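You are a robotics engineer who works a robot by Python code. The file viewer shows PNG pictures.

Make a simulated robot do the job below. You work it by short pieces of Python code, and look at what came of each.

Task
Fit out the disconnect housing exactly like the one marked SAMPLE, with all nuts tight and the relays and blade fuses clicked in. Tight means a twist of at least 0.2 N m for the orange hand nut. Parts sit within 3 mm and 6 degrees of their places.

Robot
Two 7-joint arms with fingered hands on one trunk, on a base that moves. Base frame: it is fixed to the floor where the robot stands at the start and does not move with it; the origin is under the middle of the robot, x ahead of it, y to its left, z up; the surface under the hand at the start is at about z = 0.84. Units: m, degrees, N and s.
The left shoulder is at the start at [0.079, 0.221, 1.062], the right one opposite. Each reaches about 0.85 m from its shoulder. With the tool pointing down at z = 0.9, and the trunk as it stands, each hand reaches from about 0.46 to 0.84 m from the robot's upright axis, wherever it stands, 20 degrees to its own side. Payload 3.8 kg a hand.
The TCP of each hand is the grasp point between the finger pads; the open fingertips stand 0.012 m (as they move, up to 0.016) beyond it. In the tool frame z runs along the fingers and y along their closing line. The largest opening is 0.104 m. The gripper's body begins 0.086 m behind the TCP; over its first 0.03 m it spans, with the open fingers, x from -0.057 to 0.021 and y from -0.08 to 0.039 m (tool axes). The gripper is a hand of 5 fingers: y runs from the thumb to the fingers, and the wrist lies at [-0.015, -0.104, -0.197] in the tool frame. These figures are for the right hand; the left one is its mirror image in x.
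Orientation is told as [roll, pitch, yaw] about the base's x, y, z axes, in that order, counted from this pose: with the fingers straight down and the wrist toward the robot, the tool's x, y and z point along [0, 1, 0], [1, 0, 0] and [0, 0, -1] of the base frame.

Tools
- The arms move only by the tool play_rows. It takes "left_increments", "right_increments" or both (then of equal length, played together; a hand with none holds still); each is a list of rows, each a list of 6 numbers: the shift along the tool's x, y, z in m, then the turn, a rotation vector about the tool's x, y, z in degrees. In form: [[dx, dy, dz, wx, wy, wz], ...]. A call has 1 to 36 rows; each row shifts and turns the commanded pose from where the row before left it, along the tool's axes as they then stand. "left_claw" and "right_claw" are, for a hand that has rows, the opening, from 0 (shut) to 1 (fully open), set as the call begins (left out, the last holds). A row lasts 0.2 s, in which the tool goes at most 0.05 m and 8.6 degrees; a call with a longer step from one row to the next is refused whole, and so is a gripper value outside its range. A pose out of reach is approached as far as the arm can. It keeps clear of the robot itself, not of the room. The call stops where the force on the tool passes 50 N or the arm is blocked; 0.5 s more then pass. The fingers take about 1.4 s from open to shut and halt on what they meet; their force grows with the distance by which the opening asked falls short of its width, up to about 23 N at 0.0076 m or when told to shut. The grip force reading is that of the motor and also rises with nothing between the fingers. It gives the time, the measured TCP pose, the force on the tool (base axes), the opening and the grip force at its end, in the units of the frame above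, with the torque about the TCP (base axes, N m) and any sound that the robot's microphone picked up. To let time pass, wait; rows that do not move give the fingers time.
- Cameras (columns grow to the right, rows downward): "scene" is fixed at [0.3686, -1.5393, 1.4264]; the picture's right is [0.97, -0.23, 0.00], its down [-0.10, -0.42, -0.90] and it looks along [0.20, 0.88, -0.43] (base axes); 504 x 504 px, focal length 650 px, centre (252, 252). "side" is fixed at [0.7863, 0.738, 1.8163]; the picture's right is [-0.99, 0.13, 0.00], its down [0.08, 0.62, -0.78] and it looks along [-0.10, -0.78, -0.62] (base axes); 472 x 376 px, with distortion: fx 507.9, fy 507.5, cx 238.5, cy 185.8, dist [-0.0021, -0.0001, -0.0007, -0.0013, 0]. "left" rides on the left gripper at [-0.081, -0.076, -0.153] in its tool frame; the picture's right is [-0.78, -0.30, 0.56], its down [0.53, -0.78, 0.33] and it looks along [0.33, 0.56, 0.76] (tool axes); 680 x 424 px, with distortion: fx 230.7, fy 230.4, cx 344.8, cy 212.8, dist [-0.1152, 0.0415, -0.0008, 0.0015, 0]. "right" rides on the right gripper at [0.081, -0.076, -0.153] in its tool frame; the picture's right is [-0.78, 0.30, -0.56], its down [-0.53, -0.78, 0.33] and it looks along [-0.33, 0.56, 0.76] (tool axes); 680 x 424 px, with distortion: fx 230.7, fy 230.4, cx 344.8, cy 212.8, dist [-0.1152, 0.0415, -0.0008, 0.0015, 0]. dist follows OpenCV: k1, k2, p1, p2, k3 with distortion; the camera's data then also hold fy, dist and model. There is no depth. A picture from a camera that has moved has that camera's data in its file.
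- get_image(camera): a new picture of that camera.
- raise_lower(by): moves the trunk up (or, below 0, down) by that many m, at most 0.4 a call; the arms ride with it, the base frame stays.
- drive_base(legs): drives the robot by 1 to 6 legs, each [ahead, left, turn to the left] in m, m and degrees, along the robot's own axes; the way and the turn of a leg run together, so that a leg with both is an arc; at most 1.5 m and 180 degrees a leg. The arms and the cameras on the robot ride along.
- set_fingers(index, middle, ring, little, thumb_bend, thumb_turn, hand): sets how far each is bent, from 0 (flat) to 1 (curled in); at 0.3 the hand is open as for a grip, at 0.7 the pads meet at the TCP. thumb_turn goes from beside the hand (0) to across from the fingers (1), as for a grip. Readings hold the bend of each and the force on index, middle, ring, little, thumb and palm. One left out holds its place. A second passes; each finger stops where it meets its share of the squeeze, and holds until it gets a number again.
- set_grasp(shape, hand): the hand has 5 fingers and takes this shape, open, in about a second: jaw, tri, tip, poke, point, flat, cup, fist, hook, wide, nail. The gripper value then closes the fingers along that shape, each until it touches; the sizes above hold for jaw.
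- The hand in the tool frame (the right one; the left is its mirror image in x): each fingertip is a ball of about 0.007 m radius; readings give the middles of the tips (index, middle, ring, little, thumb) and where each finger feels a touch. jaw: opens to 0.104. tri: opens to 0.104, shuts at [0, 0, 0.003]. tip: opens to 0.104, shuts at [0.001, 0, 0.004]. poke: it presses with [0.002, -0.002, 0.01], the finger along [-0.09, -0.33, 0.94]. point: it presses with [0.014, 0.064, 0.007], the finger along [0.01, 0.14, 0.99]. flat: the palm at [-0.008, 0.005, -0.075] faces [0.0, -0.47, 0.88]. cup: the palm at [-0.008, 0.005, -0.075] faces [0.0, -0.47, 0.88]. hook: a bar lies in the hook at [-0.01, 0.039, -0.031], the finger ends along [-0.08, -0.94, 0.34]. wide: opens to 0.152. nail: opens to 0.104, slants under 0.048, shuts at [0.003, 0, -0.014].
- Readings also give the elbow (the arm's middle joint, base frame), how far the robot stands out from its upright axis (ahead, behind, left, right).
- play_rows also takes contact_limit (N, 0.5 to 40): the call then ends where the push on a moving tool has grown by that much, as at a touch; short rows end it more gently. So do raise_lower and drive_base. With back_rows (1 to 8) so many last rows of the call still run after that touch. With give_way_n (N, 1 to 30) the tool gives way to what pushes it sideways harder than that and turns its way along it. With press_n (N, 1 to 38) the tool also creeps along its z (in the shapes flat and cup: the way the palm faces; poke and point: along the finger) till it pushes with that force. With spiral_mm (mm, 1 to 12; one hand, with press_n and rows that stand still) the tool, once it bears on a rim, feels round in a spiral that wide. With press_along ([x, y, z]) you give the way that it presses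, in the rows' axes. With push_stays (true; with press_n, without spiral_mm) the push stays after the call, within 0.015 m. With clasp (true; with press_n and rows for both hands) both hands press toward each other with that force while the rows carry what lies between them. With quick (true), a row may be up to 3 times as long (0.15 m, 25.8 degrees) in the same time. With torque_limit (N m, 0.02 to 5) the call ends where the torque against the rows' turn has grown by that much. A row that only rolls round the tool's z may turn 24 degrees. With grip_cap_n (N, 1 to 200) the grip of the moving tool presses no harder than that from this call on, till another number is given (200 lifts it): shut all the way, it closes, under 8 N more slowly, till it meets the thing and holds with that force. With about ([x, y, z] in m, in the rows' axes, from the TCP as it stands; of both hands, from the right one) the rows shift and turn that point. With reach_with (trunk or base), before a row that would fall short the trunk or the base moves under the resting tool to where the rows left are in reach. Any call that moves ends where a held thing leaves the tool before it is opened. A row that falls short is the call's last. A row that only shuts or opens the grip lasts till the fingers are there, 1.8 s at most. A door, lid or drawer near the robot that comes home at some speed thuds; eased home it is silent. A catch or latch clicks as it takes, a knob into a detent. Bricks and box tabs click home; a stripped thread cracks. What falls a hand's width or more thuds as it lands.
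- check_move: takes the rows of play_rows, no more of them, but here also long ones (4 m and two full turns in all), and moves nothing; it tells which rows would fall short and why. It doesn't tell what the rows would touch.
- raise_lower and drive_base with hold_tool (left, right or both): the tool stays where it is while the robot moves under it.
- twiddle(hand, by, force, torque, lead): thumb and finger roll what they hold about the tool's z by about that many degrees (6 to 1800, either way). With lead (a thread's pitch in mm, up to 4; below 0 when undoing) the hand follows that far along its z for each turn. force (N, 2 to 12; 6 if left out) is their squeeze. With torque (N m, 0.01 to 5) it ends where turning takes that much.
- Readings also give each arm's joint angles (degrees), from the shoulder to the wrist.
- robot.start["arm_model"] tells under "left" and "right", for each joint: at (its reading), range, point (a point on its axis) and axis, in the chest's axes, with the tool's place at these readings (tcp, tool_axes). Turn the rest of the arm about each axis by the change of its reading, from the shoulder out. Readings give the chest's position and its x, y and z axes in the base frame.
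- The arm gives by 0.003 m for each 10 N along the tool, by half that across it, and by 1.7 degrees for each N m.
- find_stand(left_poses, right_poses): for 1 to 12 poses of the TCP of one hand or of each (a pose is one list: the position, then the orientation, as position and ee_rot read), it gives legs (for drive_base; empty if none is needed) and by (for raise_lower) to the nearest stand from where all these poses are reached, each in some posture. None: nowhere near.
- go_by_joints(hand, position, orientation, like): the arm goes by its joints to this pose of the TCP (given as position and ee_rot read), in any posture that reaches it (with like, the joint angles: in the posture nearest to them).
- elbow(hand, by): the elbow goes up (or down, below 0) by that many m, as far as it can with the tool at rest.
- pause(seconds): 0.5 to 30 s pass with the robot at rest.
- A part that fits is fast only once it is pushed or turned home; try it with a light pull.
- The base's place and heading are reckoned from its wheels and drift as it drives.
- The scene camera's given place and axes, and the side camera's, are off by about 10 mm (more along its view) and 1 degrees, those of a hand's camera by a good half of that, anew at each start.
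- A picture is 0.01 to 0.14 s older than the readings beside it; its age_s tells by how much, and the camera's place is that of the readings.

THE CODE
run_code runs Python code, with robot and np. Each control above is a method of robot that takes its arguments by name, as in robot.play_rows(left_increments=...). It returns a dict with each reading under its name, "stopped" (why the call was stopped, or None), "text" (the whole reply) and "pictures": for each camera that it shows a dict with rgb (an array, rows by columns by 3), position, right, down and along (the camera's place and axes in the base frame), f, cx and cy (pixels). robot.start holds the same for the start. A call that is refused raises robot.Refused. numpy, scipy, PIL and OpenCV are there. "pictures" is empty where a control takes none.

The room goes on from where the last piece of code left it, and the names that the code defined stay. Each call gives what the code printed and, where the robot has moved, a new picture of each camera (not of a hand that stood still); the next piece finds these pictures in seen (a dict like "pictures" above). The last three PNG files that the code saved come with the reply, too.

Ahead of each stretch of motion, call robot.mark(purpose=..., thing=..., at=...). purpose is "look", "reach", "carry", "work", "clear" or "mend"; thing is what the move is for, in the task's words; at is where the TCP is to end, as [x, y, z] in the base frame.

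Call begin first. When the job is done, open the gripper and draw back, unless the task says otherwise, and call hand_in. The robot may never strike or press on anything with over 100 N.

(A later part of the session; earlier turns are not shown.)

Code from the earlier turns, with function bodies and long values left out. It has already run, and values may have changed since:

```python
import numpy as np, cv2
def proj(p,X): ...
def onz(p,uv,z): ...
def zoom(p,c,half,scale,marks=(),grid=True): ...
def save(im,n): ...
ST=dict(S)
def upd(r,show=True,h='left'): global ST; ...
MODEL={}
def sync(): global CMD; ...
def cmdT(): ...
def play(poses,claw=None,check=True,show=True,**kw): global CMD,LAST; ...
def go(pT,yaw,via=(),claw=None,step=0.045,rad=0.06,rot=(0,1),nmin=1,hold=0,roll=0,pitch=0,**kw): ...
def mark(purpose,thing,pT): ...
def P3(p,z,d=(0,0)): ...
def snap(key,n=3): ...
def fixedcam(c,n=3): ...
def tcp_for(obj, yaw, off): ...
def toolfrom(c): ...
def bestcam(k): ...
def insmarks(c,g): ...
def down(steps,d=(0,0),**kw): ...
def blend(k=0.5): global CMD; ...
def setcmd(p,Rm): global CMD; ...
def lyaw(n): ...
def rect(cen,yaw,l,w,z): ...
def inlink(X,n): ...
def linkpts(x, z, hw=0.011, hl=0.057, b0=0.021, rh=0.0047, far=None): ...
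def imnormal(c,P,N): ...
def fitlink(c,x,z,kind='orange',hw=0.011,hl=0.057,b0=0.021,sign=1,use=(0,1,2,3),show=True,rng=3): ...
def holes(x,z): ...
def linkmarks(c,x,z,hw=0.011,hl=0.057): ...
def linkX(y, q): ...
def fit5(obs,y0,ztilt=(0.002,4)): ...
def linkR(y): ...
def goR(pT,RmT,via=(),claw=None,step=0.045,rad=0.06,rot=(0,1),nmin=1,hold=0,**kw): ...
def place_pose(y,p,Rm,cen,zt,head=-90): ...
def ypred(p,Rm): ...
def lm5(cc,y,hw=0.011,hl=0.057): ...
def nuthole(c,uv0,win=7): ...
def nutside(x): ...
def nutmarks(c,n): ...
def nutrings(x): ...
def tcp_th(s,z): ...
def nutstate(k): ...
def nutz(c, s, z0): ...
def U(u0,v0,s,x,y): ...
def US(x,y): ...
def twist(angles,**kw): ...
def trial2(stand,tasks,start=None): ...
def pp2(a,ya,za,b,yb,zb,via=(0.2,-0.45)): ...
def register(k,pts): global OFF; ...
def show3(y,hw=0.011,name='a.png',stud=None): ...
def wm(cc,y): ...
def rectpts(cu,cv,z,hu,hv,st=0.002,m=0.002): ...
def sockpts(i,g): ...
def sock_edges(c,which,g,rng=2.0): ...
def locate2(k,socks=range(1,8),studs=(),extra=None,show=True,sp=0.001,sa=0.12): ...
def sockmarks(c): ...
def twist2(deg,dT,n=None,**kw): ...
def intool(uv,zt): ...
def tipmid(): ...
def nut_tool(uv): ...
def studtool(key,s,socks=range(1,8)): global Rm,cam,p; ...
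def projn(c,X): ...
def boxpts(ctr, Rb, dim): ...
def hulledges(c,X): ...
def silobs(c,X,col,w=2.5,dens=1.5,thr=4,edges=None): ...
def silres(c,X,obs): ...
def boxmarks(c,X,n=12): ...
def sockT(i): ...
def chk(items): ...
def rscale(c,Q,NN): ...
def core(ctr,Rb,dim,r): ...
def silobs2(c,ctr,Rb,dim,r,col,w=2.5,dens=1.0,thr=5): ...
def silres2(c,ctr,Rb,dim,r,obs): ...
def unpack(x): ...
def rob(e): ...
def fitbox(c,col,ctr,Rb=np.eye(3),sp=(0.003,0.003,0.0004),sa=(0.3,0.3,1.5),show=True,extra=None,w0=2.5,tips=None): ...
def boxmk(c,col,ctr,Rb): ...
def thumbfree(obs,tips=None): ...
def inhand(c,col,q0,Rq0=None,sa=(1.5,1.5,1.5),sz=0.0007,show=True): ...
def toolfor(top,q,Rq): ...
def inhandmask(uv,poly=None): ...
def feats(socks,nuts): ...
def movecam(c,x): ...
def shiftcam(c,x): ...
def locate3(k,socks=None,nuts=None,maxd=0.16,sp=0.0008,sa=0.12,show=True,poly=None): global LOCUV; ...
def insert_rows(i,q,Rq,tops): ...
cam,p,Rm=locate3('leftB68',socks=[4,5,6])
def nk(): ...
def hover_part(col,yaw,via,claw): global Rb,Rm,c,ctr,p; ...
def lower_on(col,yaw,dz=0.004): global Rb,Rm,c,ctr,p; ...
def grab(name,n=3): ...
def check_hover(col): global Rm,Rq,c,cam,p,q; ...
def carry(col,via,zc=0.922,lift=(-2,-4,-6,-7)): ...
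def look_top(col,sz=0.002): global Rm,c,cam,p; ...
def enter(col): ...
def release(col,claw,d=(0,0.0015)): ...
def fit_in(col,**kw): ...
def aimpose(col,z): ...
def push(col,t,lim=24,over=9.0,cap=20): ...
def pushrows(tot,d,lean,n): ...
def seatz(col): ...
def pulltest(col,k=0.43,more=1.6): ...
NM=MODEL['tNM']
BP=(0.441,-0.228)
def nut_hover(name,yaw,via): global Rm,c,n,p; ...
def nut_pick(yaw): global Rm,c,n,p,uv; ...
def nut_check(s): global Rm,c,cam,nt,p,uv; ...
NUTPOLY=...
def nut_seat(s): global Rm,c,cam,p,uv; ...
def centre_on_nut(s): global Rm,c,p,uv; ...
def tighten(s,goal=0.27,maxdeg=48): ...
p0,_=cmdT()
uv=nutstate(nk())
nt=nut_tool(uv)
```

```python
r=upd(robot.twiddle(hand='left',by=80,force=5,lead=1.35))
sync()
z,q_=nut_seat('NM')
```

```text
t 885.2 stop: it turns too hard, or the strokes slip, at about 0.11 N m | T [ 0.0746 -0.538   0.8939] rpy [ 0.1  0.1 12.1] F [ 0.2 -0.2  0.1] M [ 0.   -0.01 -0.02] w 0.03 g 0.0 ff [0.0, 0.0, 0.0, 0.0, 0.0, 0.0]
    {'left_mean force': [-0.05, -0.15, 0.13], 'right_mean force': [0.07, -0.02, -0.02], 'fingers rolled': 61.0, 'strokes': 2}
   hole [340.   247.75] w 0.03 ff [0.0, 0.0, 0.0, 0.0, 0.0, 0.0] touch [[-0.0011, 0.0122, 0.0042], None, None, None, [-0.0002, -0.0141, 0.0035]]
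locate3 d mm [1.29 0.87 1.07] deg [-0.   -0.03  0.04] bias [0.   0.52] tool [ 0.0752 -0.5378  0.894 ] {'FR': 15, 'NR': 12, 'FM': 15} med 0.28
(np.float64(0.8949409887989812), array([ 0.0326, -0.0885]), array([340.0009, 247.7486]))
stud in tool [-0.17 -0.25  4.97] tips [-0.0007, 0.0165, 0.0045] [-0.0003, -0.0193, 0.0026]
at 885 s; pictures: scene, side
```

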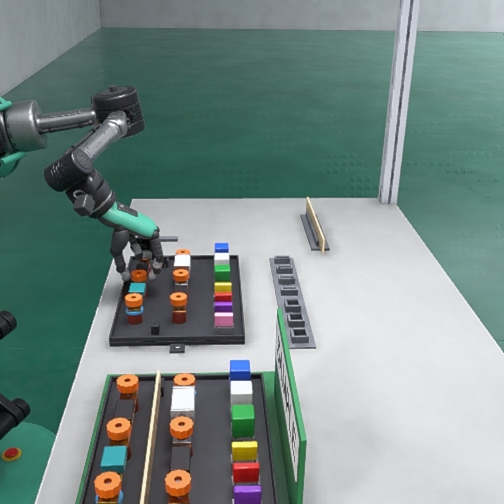

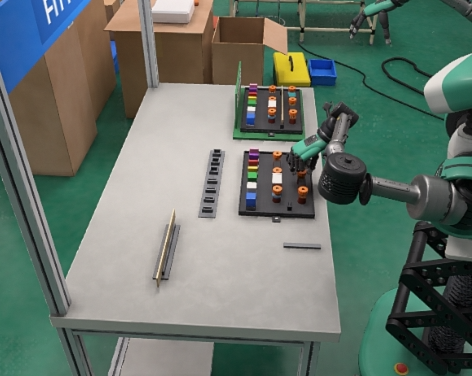

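```python
tighten('NM',maxdeg=54)
```

```text
nut in tool [-0.29 -0.5 ] tips mid [-0.5  -1.4   3.55] tool z 0.894
t 886.7 stop: None | T [ 0.0746 -0.5401  0.8914] rpy [ 0.1  0.1 11.8] F [ 0.2 -0.2  0.3] M [-0.01 -0.01 -0.03] w 0.0213 g 13.9 ff [10.8, 0.0, 0.0, 0.0, 11.2, 0.0]
    {'left_mean force': [-0.03, 0.2, 0.65], 'left_touch': [[0.001, 0.0131, 0.0043], None, None, None, [0.0002, -0.0138, 0.0027]], 'right_mean force': [0.22, -0.07, 0.22], "left joints allow a turn about the tool's z of": [250.0, -80.0]}
    meas-cmd mm [ 0.2 -1.7 -1.3] deg [ 0.  -0.  -0.3] elbow z 1.1132 q [115, 25, -97, 107, 65, -100, 113]
   nut in tool [-0.02  0.23] tips mid [ 0.7  -0.25  3.55] tool z 0.891
t 889.1 stop: None | T [ 0.0744 -0.538   0.8914] rpy [ 0.5 -0.1 -2.6] F [-1.   3.   0.2] M [0.01 0.04 0.07] w 0.0195 g 23.0 ff [19.5, 0.0, 0.0, 0.0, 21.0, 0.1]
    {'left_touch': [[0.0003, 0.0126, 0.0038], None, None, None, [-0.0027, -0.0133, 0.0026]], "left joints allow a turn about the tool's z of": [240.0, -110.0]}
    meas-cmd mm [ 0.   0.3 -1.3] deg [ 0.37 -0.31  0.3 ] elbow z 1.1116 q [115, 30, -97, 112, 62, -93, 100]
   nut in tool [-1.1  -0.11] tips mid [-1.75 -1.05  3.3 ] tool z 0.8912
t 891.4 stop: None | T [ 0.075  -0.5403  0.8922] rpy [  0.1   0.1 -17.5] F [-2.2  1.6  0. ] M [0.01 0.   0.17] w 0.0194 g 22.9 ff [20.7, 0.1, 0.0, 0.1, 22.0, 0.0]
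    {'left_touch': [[0.0007, 0.0132, 0.0047], None, None, None, [-0.0017, -0.0141, 0.0031]], "left joints allow a turn about the tool's z of": [220.0, -110.0]}
    meas-cmd mm [ 0.6 -1.5 -0.5] deg [ 0.04 -0.06  0.4 ] elbow z 1.1108 q [115, 35, -97, 115, 61, -83, 87]
   nut in tool [0.33 0.05] tips mid [-1.   -1.05  3.25] tool z 0.8914
t 893.1 stop: None | T [ 0.0748 -0.5406  0.8921] rpy [ -0.1   0.  -28. ] F [-2.8  0.8  0. ] M [ 0.01 -0.02  0.23] w 0.0198 g 22.9 ff [20.9, 0.0, 0.0, 0.0, 23.9, 0.0]
    {'left_touch': [[-0.0012, 0.0133, 0.0036], None, None, None, [-0.0008, -0.0139, 0.0031]], "left joints allow a turn about the tool's z of": [210.0, -140.0]}
    meas-cmd mm [ 0.4 -2.1 -0.6] deg [-0.17 -0.04  0.4 ] elbow z 1.1043 q [114, 39, -96, 116, 61, -76, 76]
   nut in tool [ 0.45 -0.46] tips mid [-0.25 -1.05  2.45] tool z 0.8916
t 894.4 stop: None | T [ 0.0749 -0.5407  0.8924] rpy [  0.1   0.1 -35.4] F [-3.  -0.1 -0.2] M [-0.03 -0.02  0.3 ] w 0.0191 g 22.5 ff [21.3, 0.1, 0.0, 0.0, 24.1, 0.0]
    {'left_touch': [[-0.0003, 0.0123, 0.0038], None, None, None, [-0.001, -0.0122, 0.0034]], "left joints allow a turn about the tool's z of": [200.0, -130.0]}
    meas-cmd mm [ 0.2 -2.6 -0.3] deg [ 0.04 -0.11  0.5 ] elbow z 1.1052 q [115, 41, -97, 117, 64, -71, 68]
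torque [-0.03, -0.01, 0.3] turned 48.0
at 894 s; pictures: scene, left, side
```

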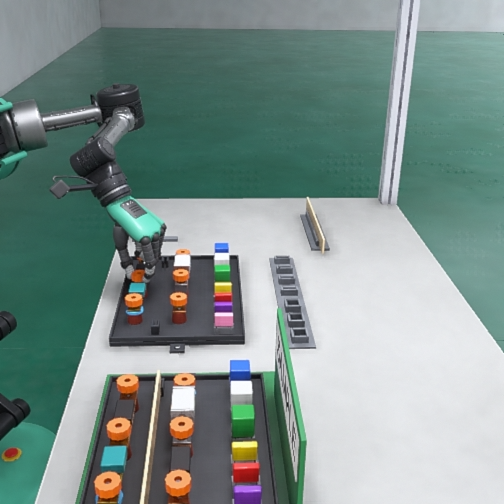

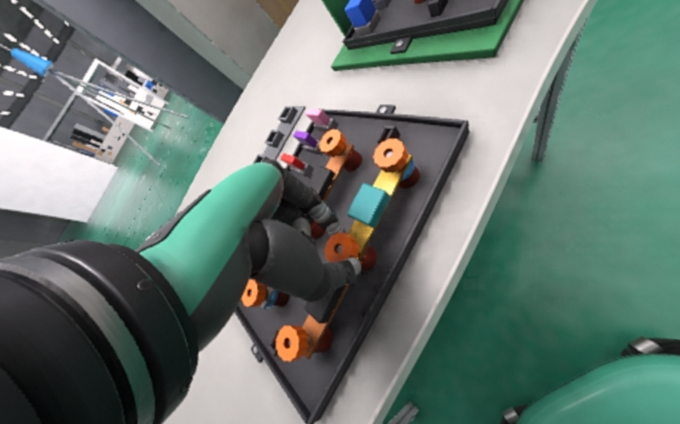

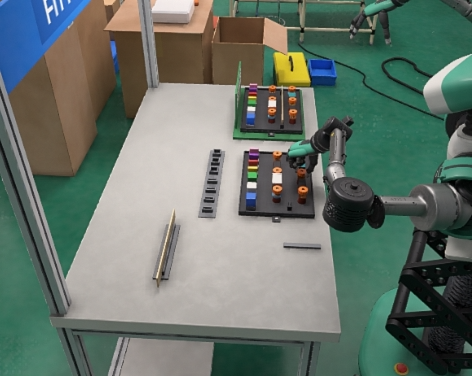

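```python
sync()
print(chk([(NM,0.915,-35),(MODEL['tNR'],0.915,5),(MODEL['tNR'],0.892,5),(MODEL['tNR'],0.892,-35),(MODEL['tNR'],0.93,-35),((0.3,-0.35),0.95,0),(BP,0.9,0)]))
mark('clear','hand nut',P3(MODEL['tNM'],0.915))
r=down([0,0,-4,-8,-8],claw=0.31)
mark('mend','hand nut',P3(MODEL['tNR'],0.893))
r=go(P3(MODEL['tNR'],0.912),5,via=[(0.075,-0.58,0.918)],step=0.02,rad=0.02,hold=1)
k=nk(); c=snap(k); p,Rm=toolfrom(c)[:2]; uv=nuthole(c,proj(c,P3(MODEL['tNR'],0.8953))); n=onz(c,uv,0.8953); print(uv,n,p)
save(zoom(c,(345,250),50,9,marks=[uv]),'z.png')
```

```text
ok
t 896.6 stop: None | T [ 0.0758 -0.5397  0.9112] rpy [  0.2   0.2 -35.8] F [-0.3 -0.5  0.1] M [ 0.01 -0.02 -0.02] w 0.0326 g 0.0 ff [0.1, 0.1, 0.1, 0.1, 0.0, 0.0]
    {"left joints allow a turn about the tool's z of": [200.0, -140.0]}
    meas-cmd mm [ 0.9  1.1 -1.2] deg [ 0.14 -0.   -0.4 ] elbow z 1.1111 q [116, 41, -95, 116, 66, -72, 66]
t 898.5 stop: None | T [ 0.0743 -0.6262  0.9111] rpy [-0.2  0.2  4.3] F [-0.6 -0.4 -0.2] M [-0.02 -0.    0.  ] w 0.0326 g 0.1 ff [0.0, 0.0, 0.0, 0.0, 0.0, 0.1]
    {"left joints allow a turn about the tool's z of": [180.0, -70.0]}
    meas-cmd mm [-0.7  1.8 -0.9] deg [-0.18  0.22 -0.69] elbow z 1.1219 q [117, 11, -96, 90, 67, -96, 104]
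[352.1771 250.327 ] [ 0.0715 -0.6312  0.8953] [ 0.0717 -0.6289  0.9101]
at 898 s; pictures: scene, left, side, z.png
```

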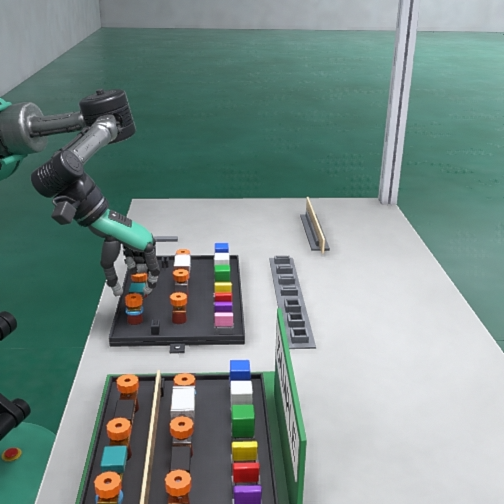

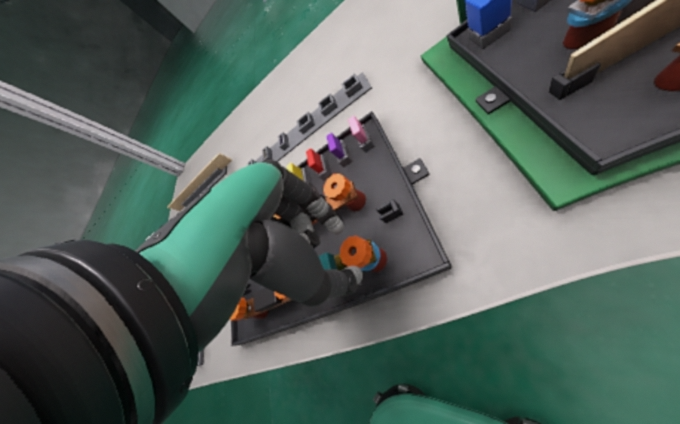

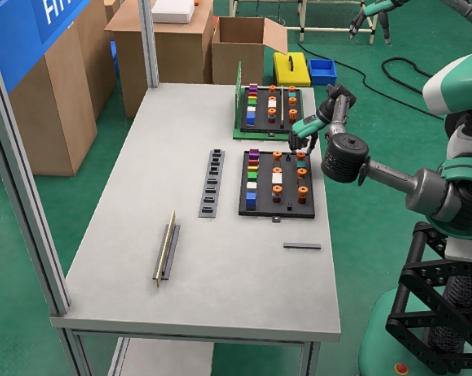

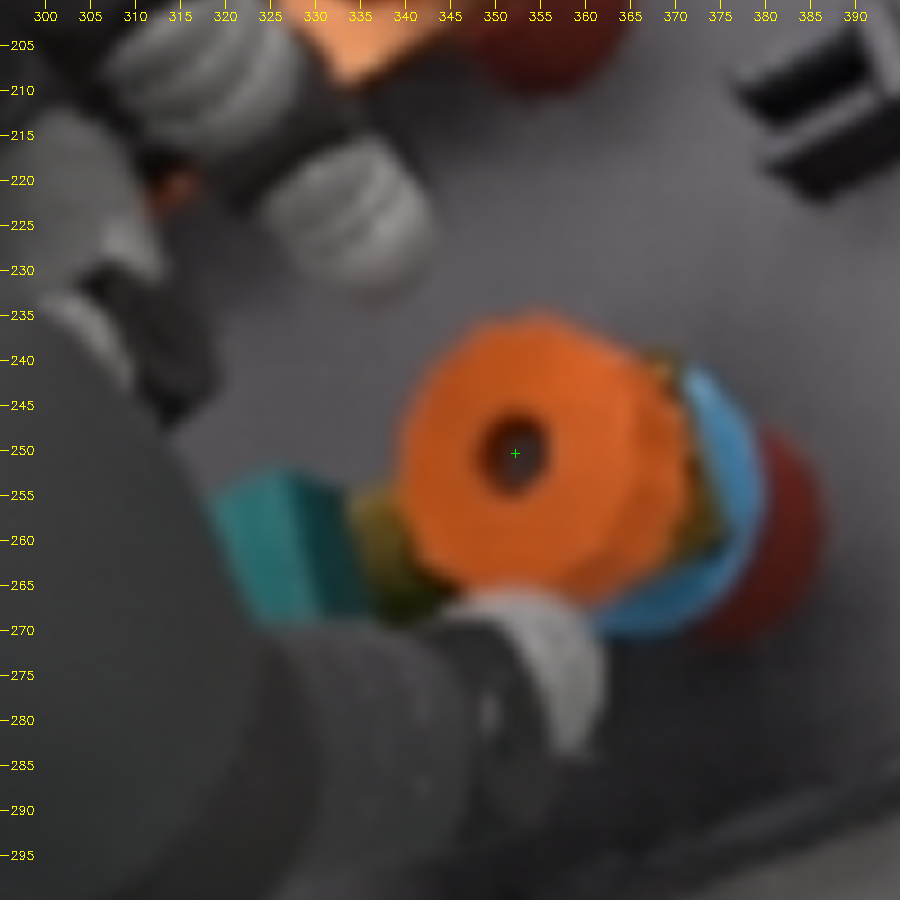

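```python
r=down([5,6,6],d=(0.0004,-0.0017))
NUTS=['NL','FR','FM','FL']
tighten('NR',goal=0.28,maxdeg=42)
NUTS=['NL','FR','NR','FM','FL','NM']
```

```text
t 899.4 stop: None | T [ 0.0771 -0.6286  0.8929] rpy [-0.2  0.2  4.2] F [-0.2 -0.  -1. ] M [ 0.01  0.01 -0.02] w 0.0326 g 0.1 ff [0.0, 0.1, 0.0, 0.0, 0.0, 0.0]
    {"left joints allow a turn about the tool's z of": [180.0, -70.0]}
    meas-cmd mm [ 1.7  1.1 -2.1] deg [-0.18  0.22 -0.79] elbow z 1.1124 q [115, 10, -97, 90, 65, -95, 105]
locate3: too few
   nut in tool [-0.9  -1.88] tips mid [-0.15 -1.2   3.3 ] tool z 0.8929
t 900.9 stop: None | T [ 0.0744 -0.6314  0.8941] rpy [-0.3  0.2  4.1] F [ 0.9 -4.3  0.8] M [-0.06 -0.   -0.1 ] w 0.0212 g 23.0 ff [17.7, 0.0, 0.0, 0.1, 15.7, 0.1]
    {'left_mean force': [-0.37, -1.57, 0.04], 'left_touch': [[0.0012, 0.0141, 0.0029], None, None, None, [0.0021, -0.0109, 0.0029]], 'right_mean force': [0.14, 0.27, 0.34], "left joints allow a turn about the tool's z of": [180.0, -70.0]}
    meas-cmd mm [ 0.5 -0.7 -0.8] deg [-0.28  0.23 -0.89] elbow z 1.1117 q [115, 10, -96, 90, 65, -95, 105]
locate3: too few
   nut in tool [2.63 0.59] tips mid [0.45 0.55 2.95] tool z 0.894
t 903.4 stop: None | T [ 0.0726 -0.6298  0.8942] rpy [ -0.1   0.  -10.5] F [-0.4 -4.3 -0.2] M [-0.02 -0.02  0.11] w 0.0198 g 22.2 ff [19.9, 0.0, 0.0, 0.0, 21.3, 0.0]
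    {'left_touch': [[0.0004, 0.0144, 0.0029], None, None, None, [-0.0023, -0.0122, 0.0026]], "left joints allow a turn about the tool's z of": [160.0, -90.0]}
    meas-cmd mm [-1.2 -0.8 -0.7] deg [-0.09  0.04 -0.49] elbow z 1.116 q [115, 16, -97, 96, 63, -86, 94]
   nut in tool [0.71 0.51] tips mid [-2.15  0.45  2.7 ] tool z 0.8937
t 907.2 stop: stopped in row 9 (left hand): the torque grew by the amount asked; the commanded pose is now the measured one | T [ 0.0688 -0.6382  0.8937] rpy [ -0.7  -0.1 -23. ] F [ -4.7 -12.5  -1.2] M [-0.05  0.    0.13] w 0.0196 g 22.8 ff [19.2, 0.0, 0.0, 0.1, 18.3, 0.0]
    {'left_touch': [[0.0004, 0.0105, 0.002], None, None, None, [0.007, -0.0105, 0.003]], "left joints allow a turn about the tool's z of": [150.0, -100.0], 'stopped in row 9 (left hand)': 'the torque grew by the amount asked; the commanded pose is now the measured one'}
    meas-cmd mm [-5.1 -9.8 -1.2] deg [-0.63  0.31  2.01] elbow z 1.1124 q [115, 19, -97, 99, 63, -78, 84]
   nut in tool [-6.25  4.05] tips mid [ 0.45 -0.75  2.25] tool z 0.8934
OFF AXIS
torque [-0.05, 0.01, 0.13] turned 30
at 907 s; pictures: scene, right, left, side
```

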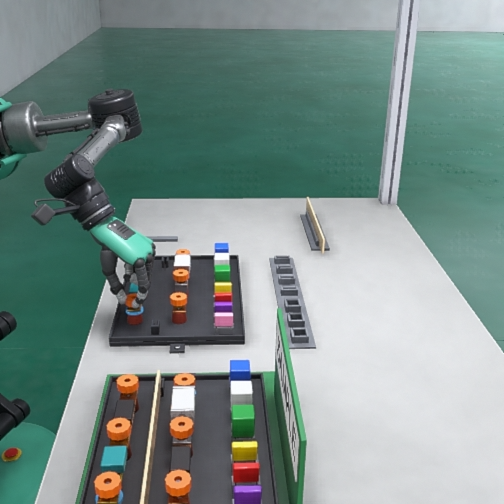

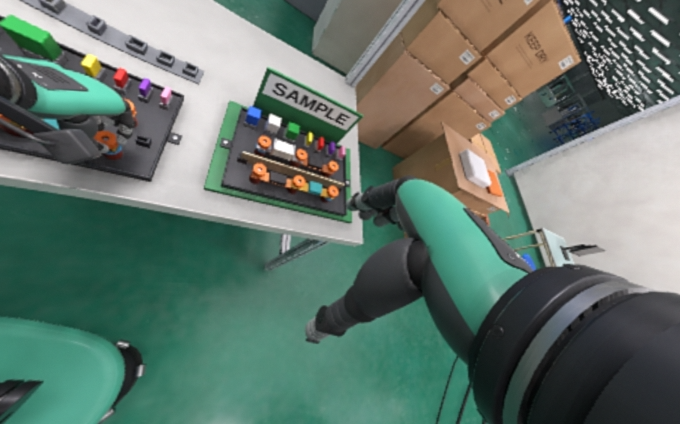

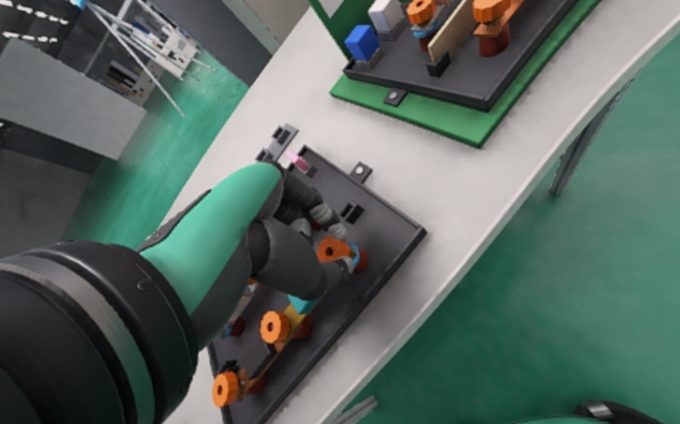

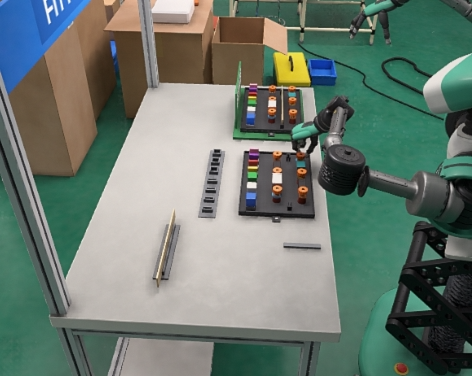

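```python
sync()
mark('clear','hand nut',P3(MODEL['tNR'],0.935))
r=down([0,0,0,-5,-10,-14,-12],claw=0.34)
k=nk(); c=snap(k); cam,p,Rm=locate3(k,socks=[],maxd=0.21,poly=NUTPOLY)
save(zoom(cam,(360,260),110,7,marks=LOCUV),'z.png')
```

```text
t 910.1 stop: None | T [ 0.0707 -0.629   0.9369] rpy [ -0.7  -0.1 -23. ] F [ 0.3 -1.1  0.1] M [-0.    0.02 -0.01] w 0.0366 g 0.1 ff [0.0, 0.0, 0.1, 0.0, 0.1, 0.0]
    {"left joints allow a turn about the tool's z of": [150.0, -100.0]}
    meas-cmd mm [2.  9.2 2.2] deg [0. 0. 0.] elbow z 1.1277 q [118, 20, -93, 99, 67, -82, 80]
locate3 d mm [0.52 0.92 0.95] deg [ 0.04 -0.02  0.02] bias [0.   0.25] tool [ 0.0713 -0.6288  0.9367] {'NL': 14, 'FL': 15, 'NM': 15} med 0.24
at 910 s; pictures: scene, right, left, side, z.png
```

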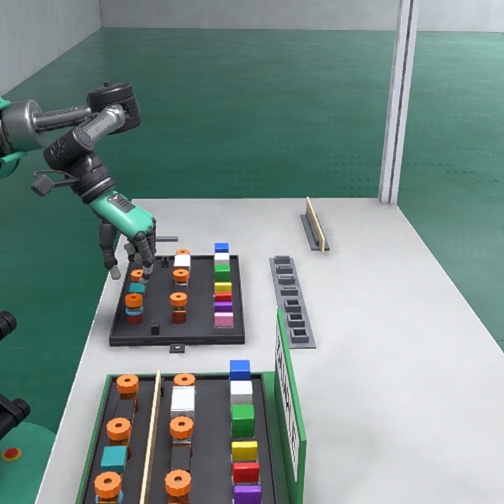

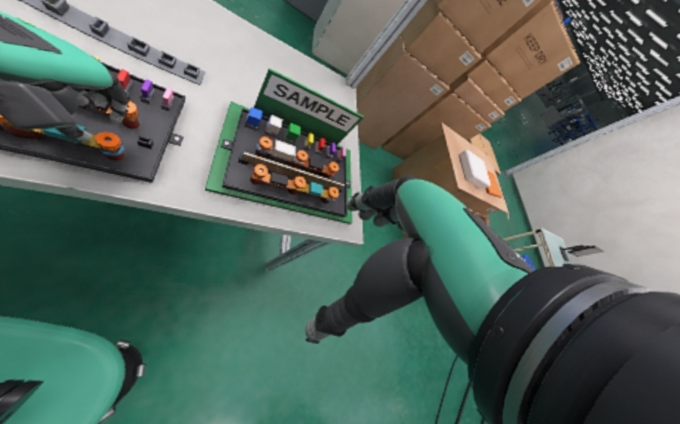

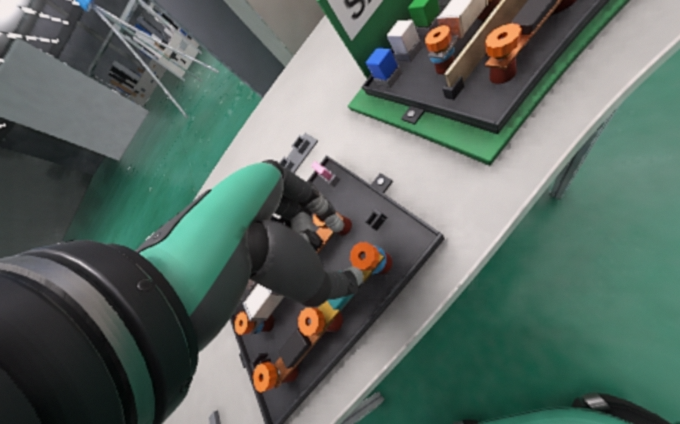

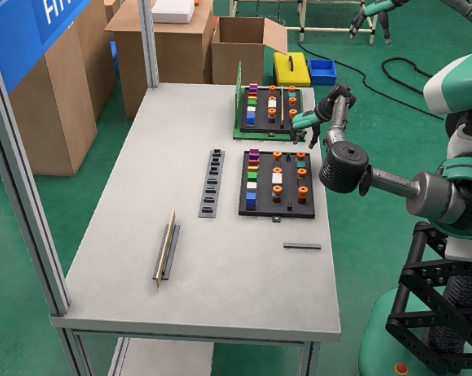

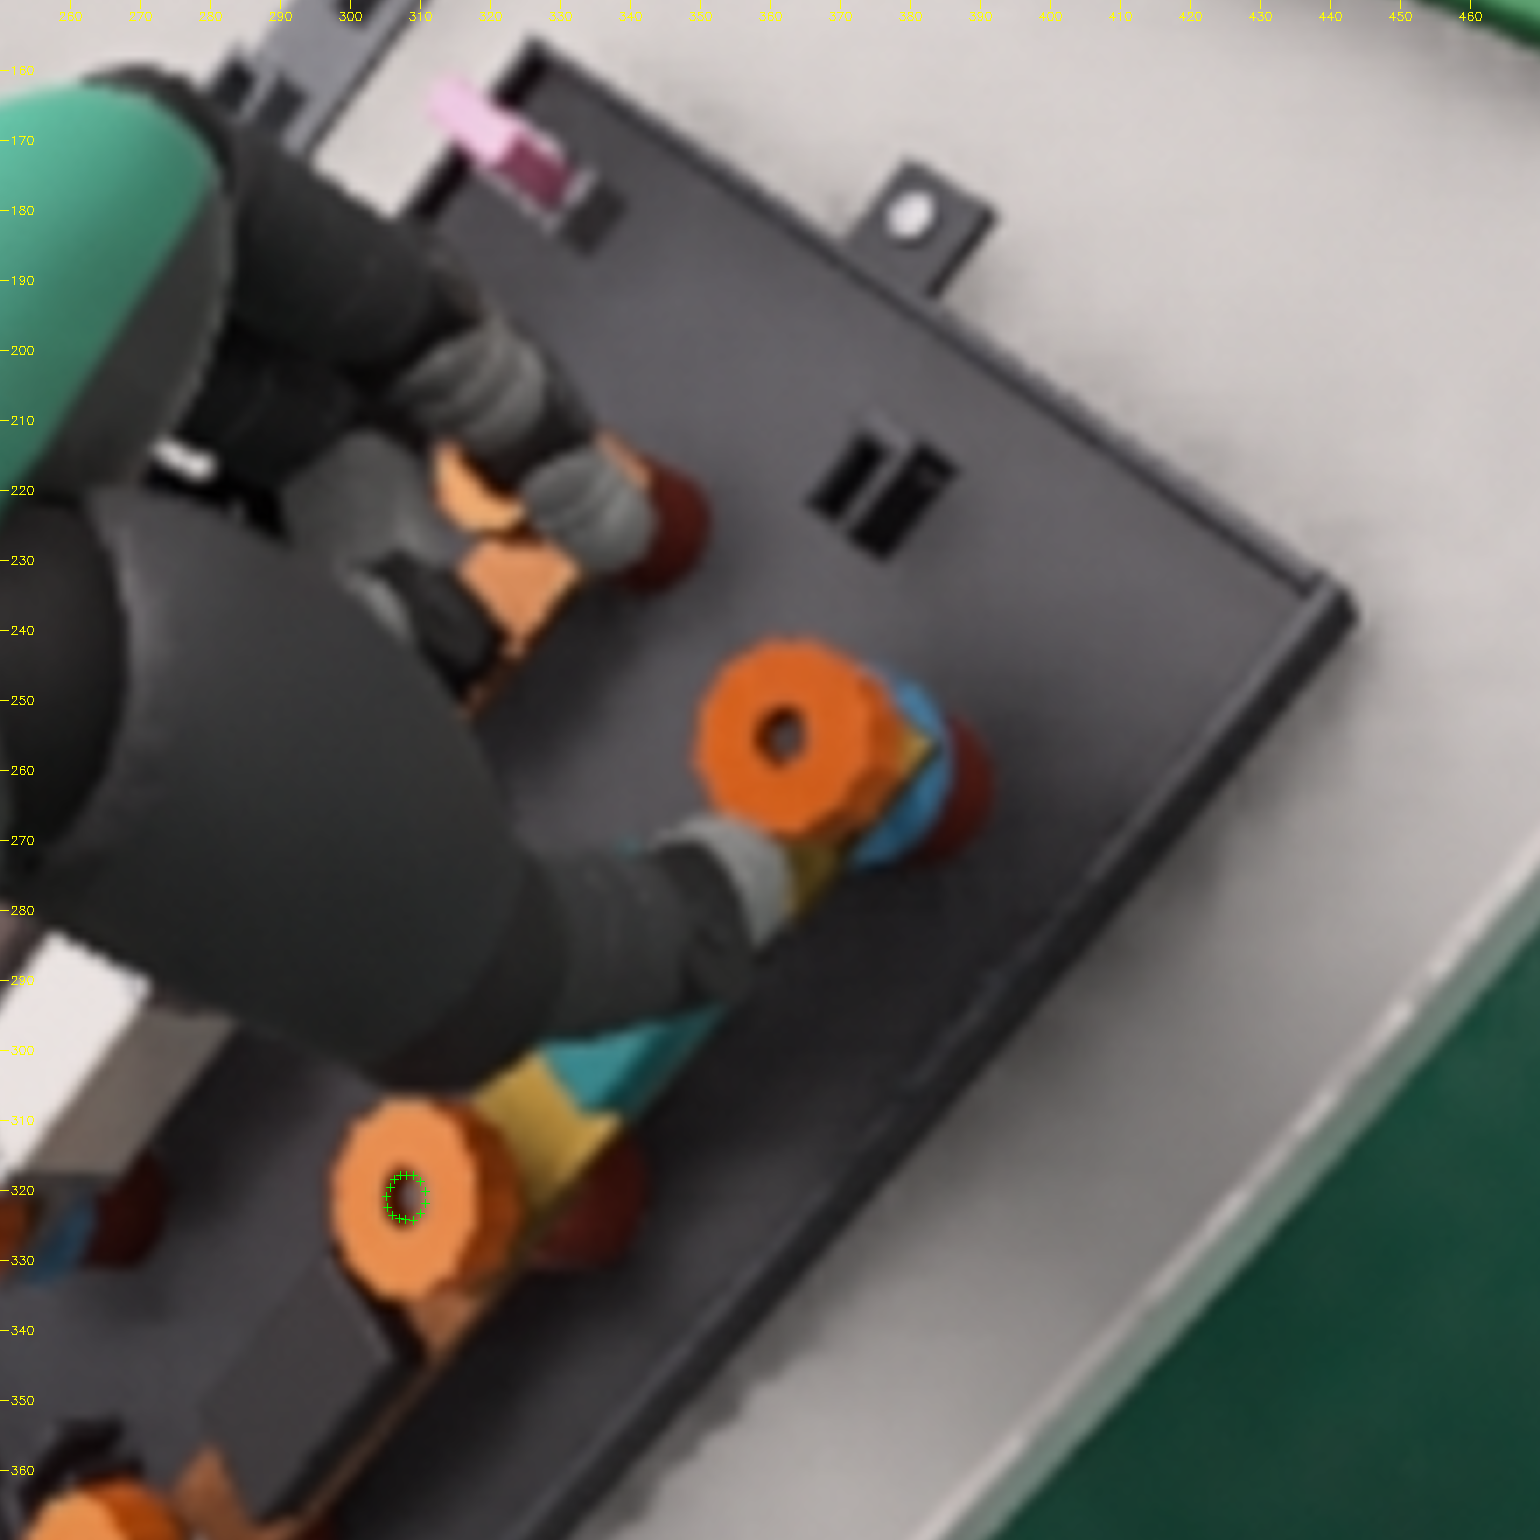

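```python
setcmd(p,Rm)
cs=fixedcam('scene'); cd=fixedcam('side')
from PIL import Image
def up(c,s): 
    im=Image.fromarray(np.clip(c['rgb'],0,255).astype(np.uint8)); return im.resize((im.width*s,im.height*s),Image.LANCZOS)
up(cs,3).save('a.png'); up(cd,3).save('b.png')
k0=nk(); c0_=snap(k0); up(c0_,2).save('c.png')
print(k0, cmdT())
print(LAST['text'])
```

```text
leftB142 (array([ 0.0713, -0.6288,  0.9367]), array([ -0.5807,  -0.0858, -22.9806]))
t: 910.1
left_position: [0.417, -0.5526, 0.9369]
left_ee_rot: [-0.7, -0.1, -33.4]
left_ft_force: [0.1, -1.1, 0.1]
left_ft_torque: [0.0, 0.02, -0.01]
left_width: 0.0366
left_gripper_force: 0.1
left_shape: tip
left_bend: [0.56, 0.93, 0.95, 0.96, 0.57, 1.0]
left_finger forces: [0.0, 0.0, 0.1, 0.0, 0.1, 0.0]
left_fingertips: [[0.0002, 0.0249, 0.0039], [0.0093, -0.0035, -0.0484], [0.0251, -0.0075, -0.0553], [0.0358, -0.0079, -0.0627], [0.0004, -0.0262, 0.004]]
left_joint angles: [117.9, 20.1, -93.0, 98.6, 66.7, -81.7, 80.1]
left_elbow: [0.4264, -0.1642, 1.1277]
right_position: [0.1607, -0.7847, 1.1719]
right_ee_rot: [0.0, -0.1, -32.3]
right_ft_force: [0.6, 0.0, -0.1]
right_ft_torque: [-0.01, 0.01, -0.02]
right_width: 0.1037
right_gripper_force: 0.1
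right_shape: jaw
right_bend: [0.3, 0.3, 0.3, 0.3, 0.3, 0.97]
right_finger forces: [0.1, 0.0, 0.0, 0.1, 0.1, 0.0]
right_fingertips: [[0.0062, 0.0587, 0.0027], [-0.0113, 0.0592, 0.0042], [-0.0277, 0.0588, -0.0001], [-0.043, 0.0575, -0.0188], [0.0004, -0.0586, 0.0022]]
right_joint angles: [20.4, 115.9, 29.2, 98.8, 111.3, -82.8, 20.5]
right_elbow: [-0.2096, -0.674, 1.2025]
left joints allow a turn about the tool's z of: [150.0, -100.0]
trunk travel left (down, up): [-0.149, 0.307]
robot x, y, heading: [-0.0314, -0.2186, -32.4]
stands out: [0.606, 0.379, 0.352, 0.551]
chest position: [0.003, -0.2436, 1.0713]
chest axes: [[0.82, -0.5179, -0.2438], [0.534, 0.8455, 0.0], [0.2061, -0.1302, 0.9698]]
at 910 s; pictures: a.png, b.png, c.png
```

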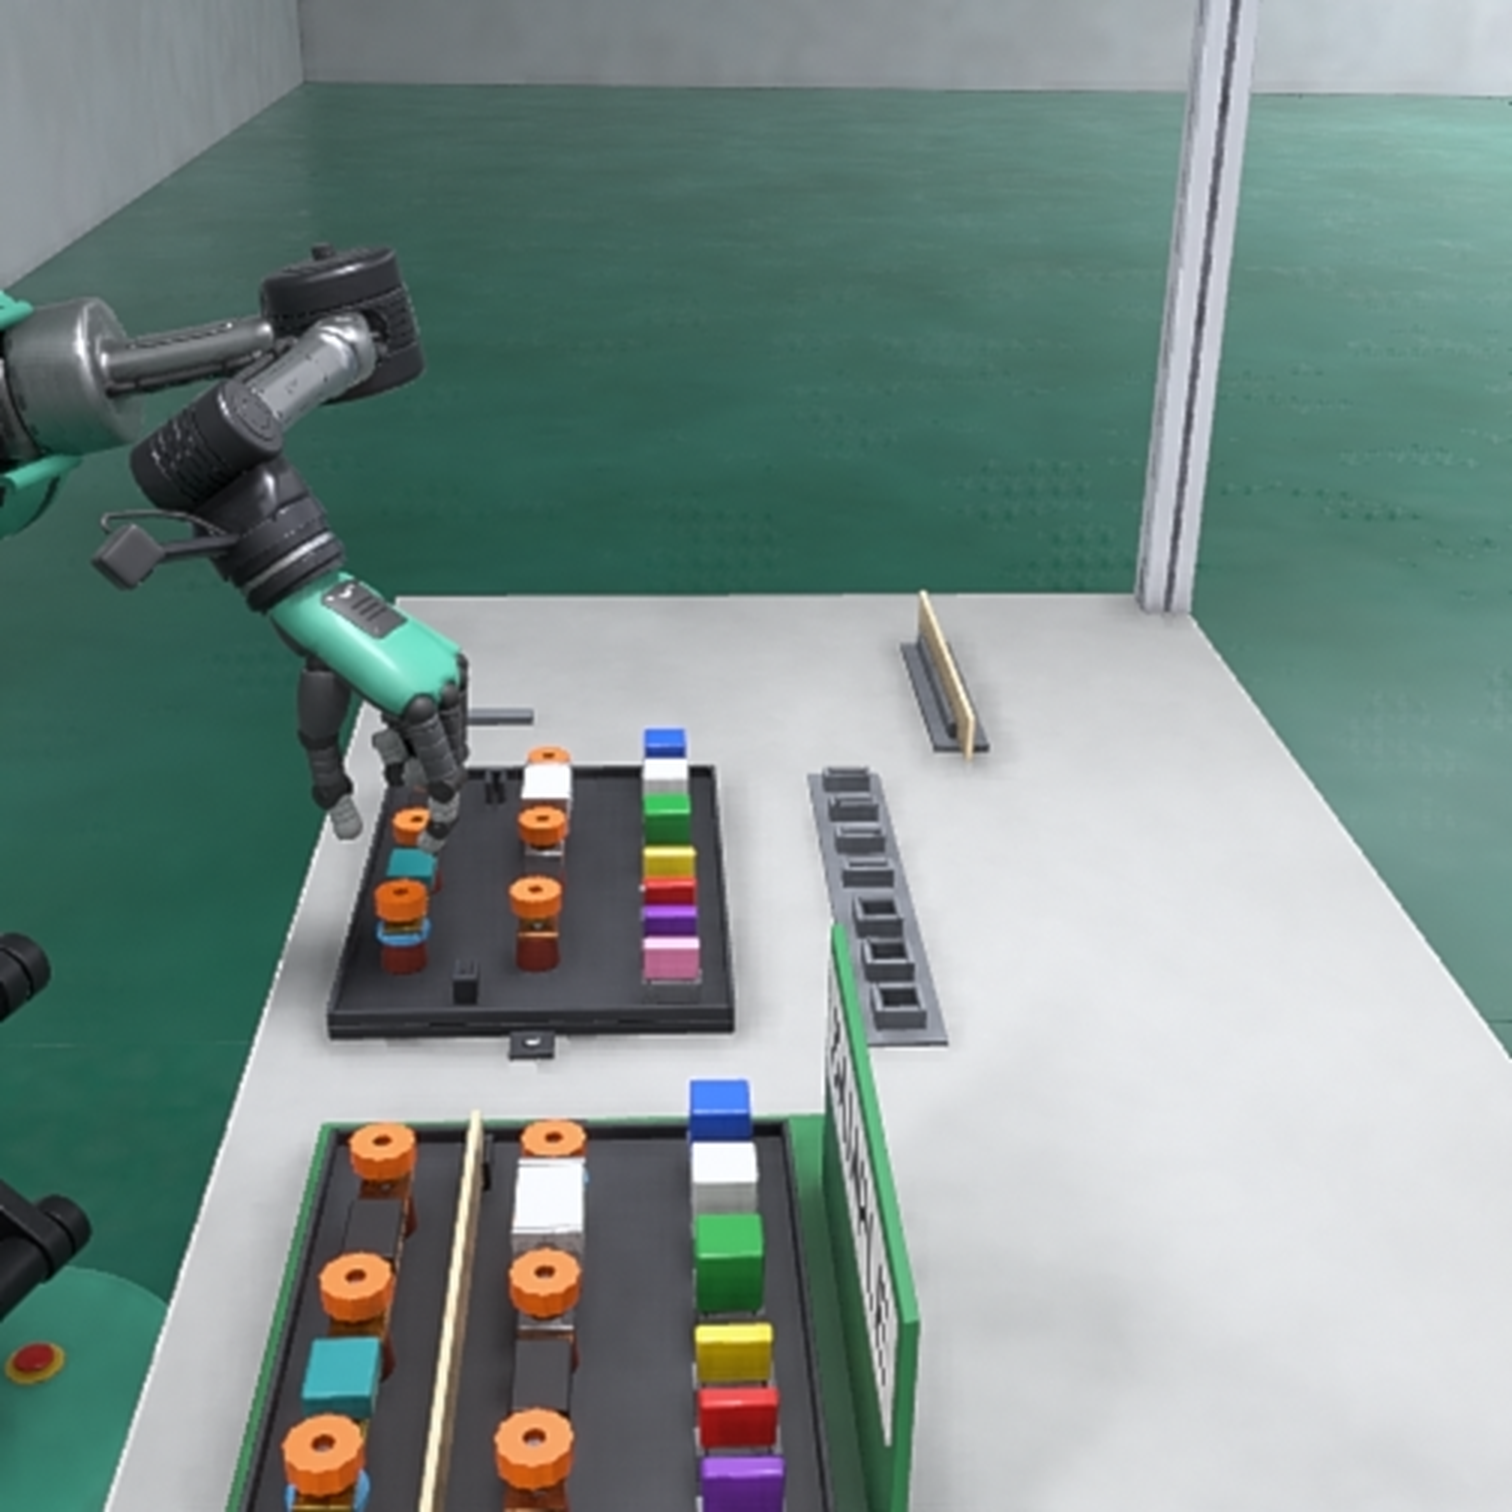

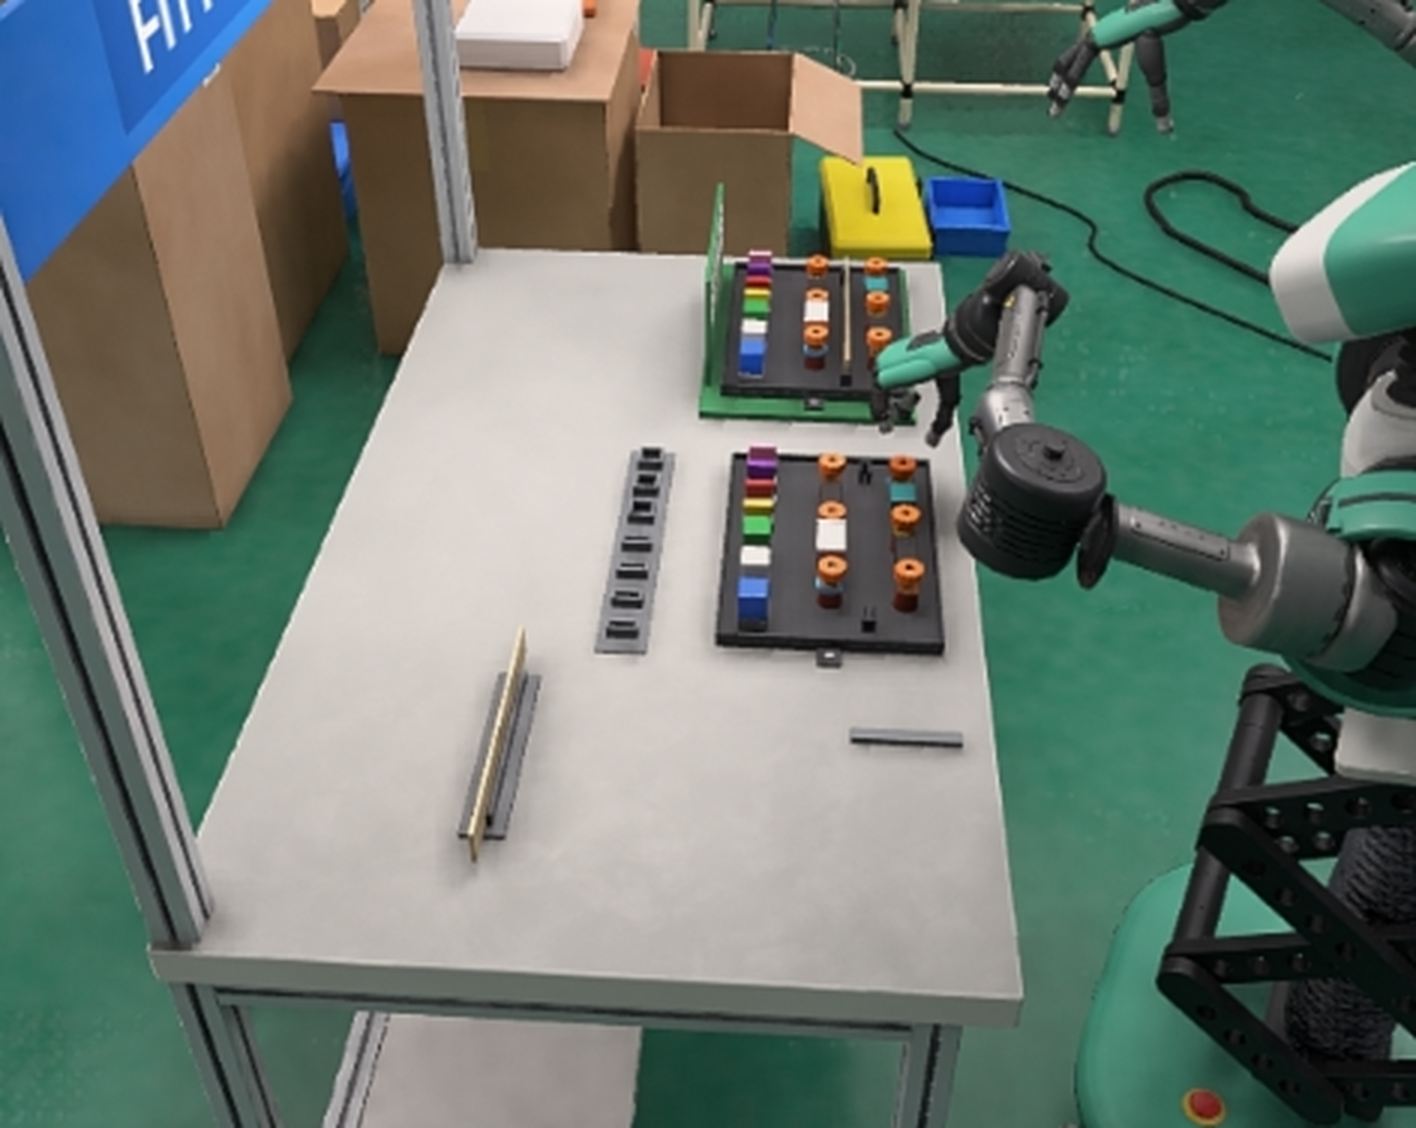

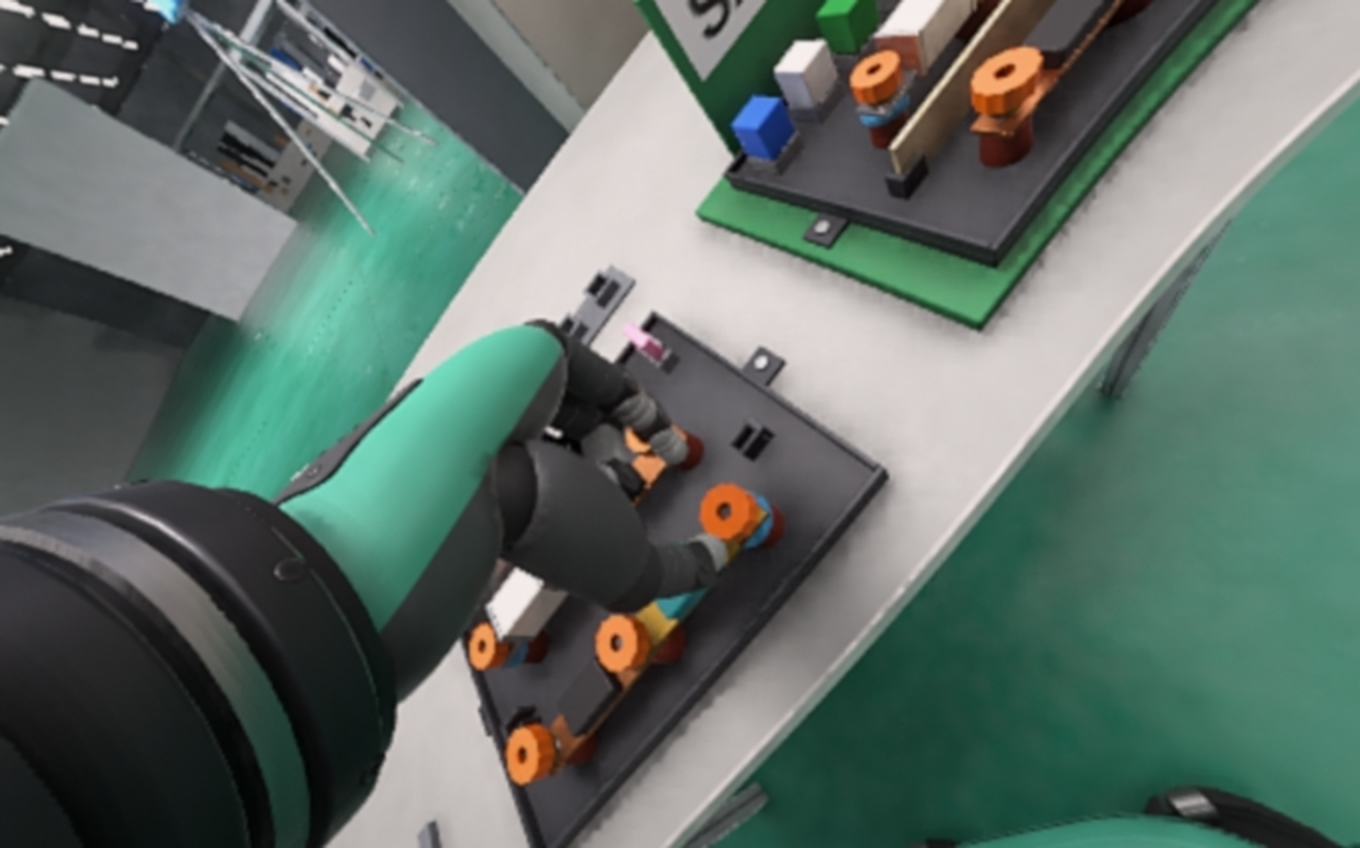

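```python
cc,p,Rm=locate3(k0,socks=[],maxd=0.21,poly=NUTPOLY)
def box(u0,u1,v0,v1,z): return [np.array([u,v,z]) for u in(u0,u1) for v in (v0,v1)]
i1=zoom(cc,proj(cc,np.array([0.1125,-0.667,0.862])),22,20,marks=[],grid=True)
i2=zoom(cc,np.array([453,85]),30,15,marks=[],grid=True)
print(type(i1),i1.size if hasattr(i1,'size') else i1.shape)
save(i1,'a.png'); save(i2,'b.png')
cC=bestcam('leftC0'); up(cC,2).save('c.png')
print(list(ST.keys())[-150:])
```

```text
locate3 d mm [0.51 0.94 0.97] deg [ 0.04 -0.02  0.02] bias [0.   0.27] tool [ 0.0712 -0.6288  0.9367] {'NL': 14, 'FL': 15, 'NM': 15} med 0.25
<class 'numpy.ndarray'> 2323200
['stopped', 'text', 't', 'left_position', 'left_ee_rot', 'left_ft_force', 'left_ft_torque', 'left_width', 'left_gripper_force', 'left_shape', 'left_bend', 'left_finger forces', 'left_fingertips', 'left_joint angles', 'left_elbow', 'right_position', 'right_ee_rot', 'right_ft_force', 'right_ft_torque', 'right_width', 'right_gripper_force', 'right_shape', 'right_bend', 'right_finger forces', 'right_fingertips', 'right_joint angles', 'right_elbow', 'trunk travel left (down, up)', 'robot x, y, heading', 'stands out', 'chest position', 'chest axes', 'pictures', 'arm_model', "left joints allow a turn about the tool's z of", 'left_mean force', 'right_mean force', 'left_touch', 'stopped in row 14 (left hand)', 'stopped in row 8 (left hand)', 'stopped in row 6 (left hand)', 'stopped in row 12 (left hand)', 'fingers rolled', 'strokes', 'stopped in row 13 (left hand)', 'stopped in row 5 (left hand)', 'stopped in row 10 (left hand)', 'stopped in row 1 (left hand)', 'stopped in row 9 (left hand)', 'heard', 'stopped in row 7 (left hand)', 'left hand out of reach, approached as far as the arm can', 'stopped in row 4 (left hand)']
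at 910 s; pictures: a.png, b.png, c.png
```

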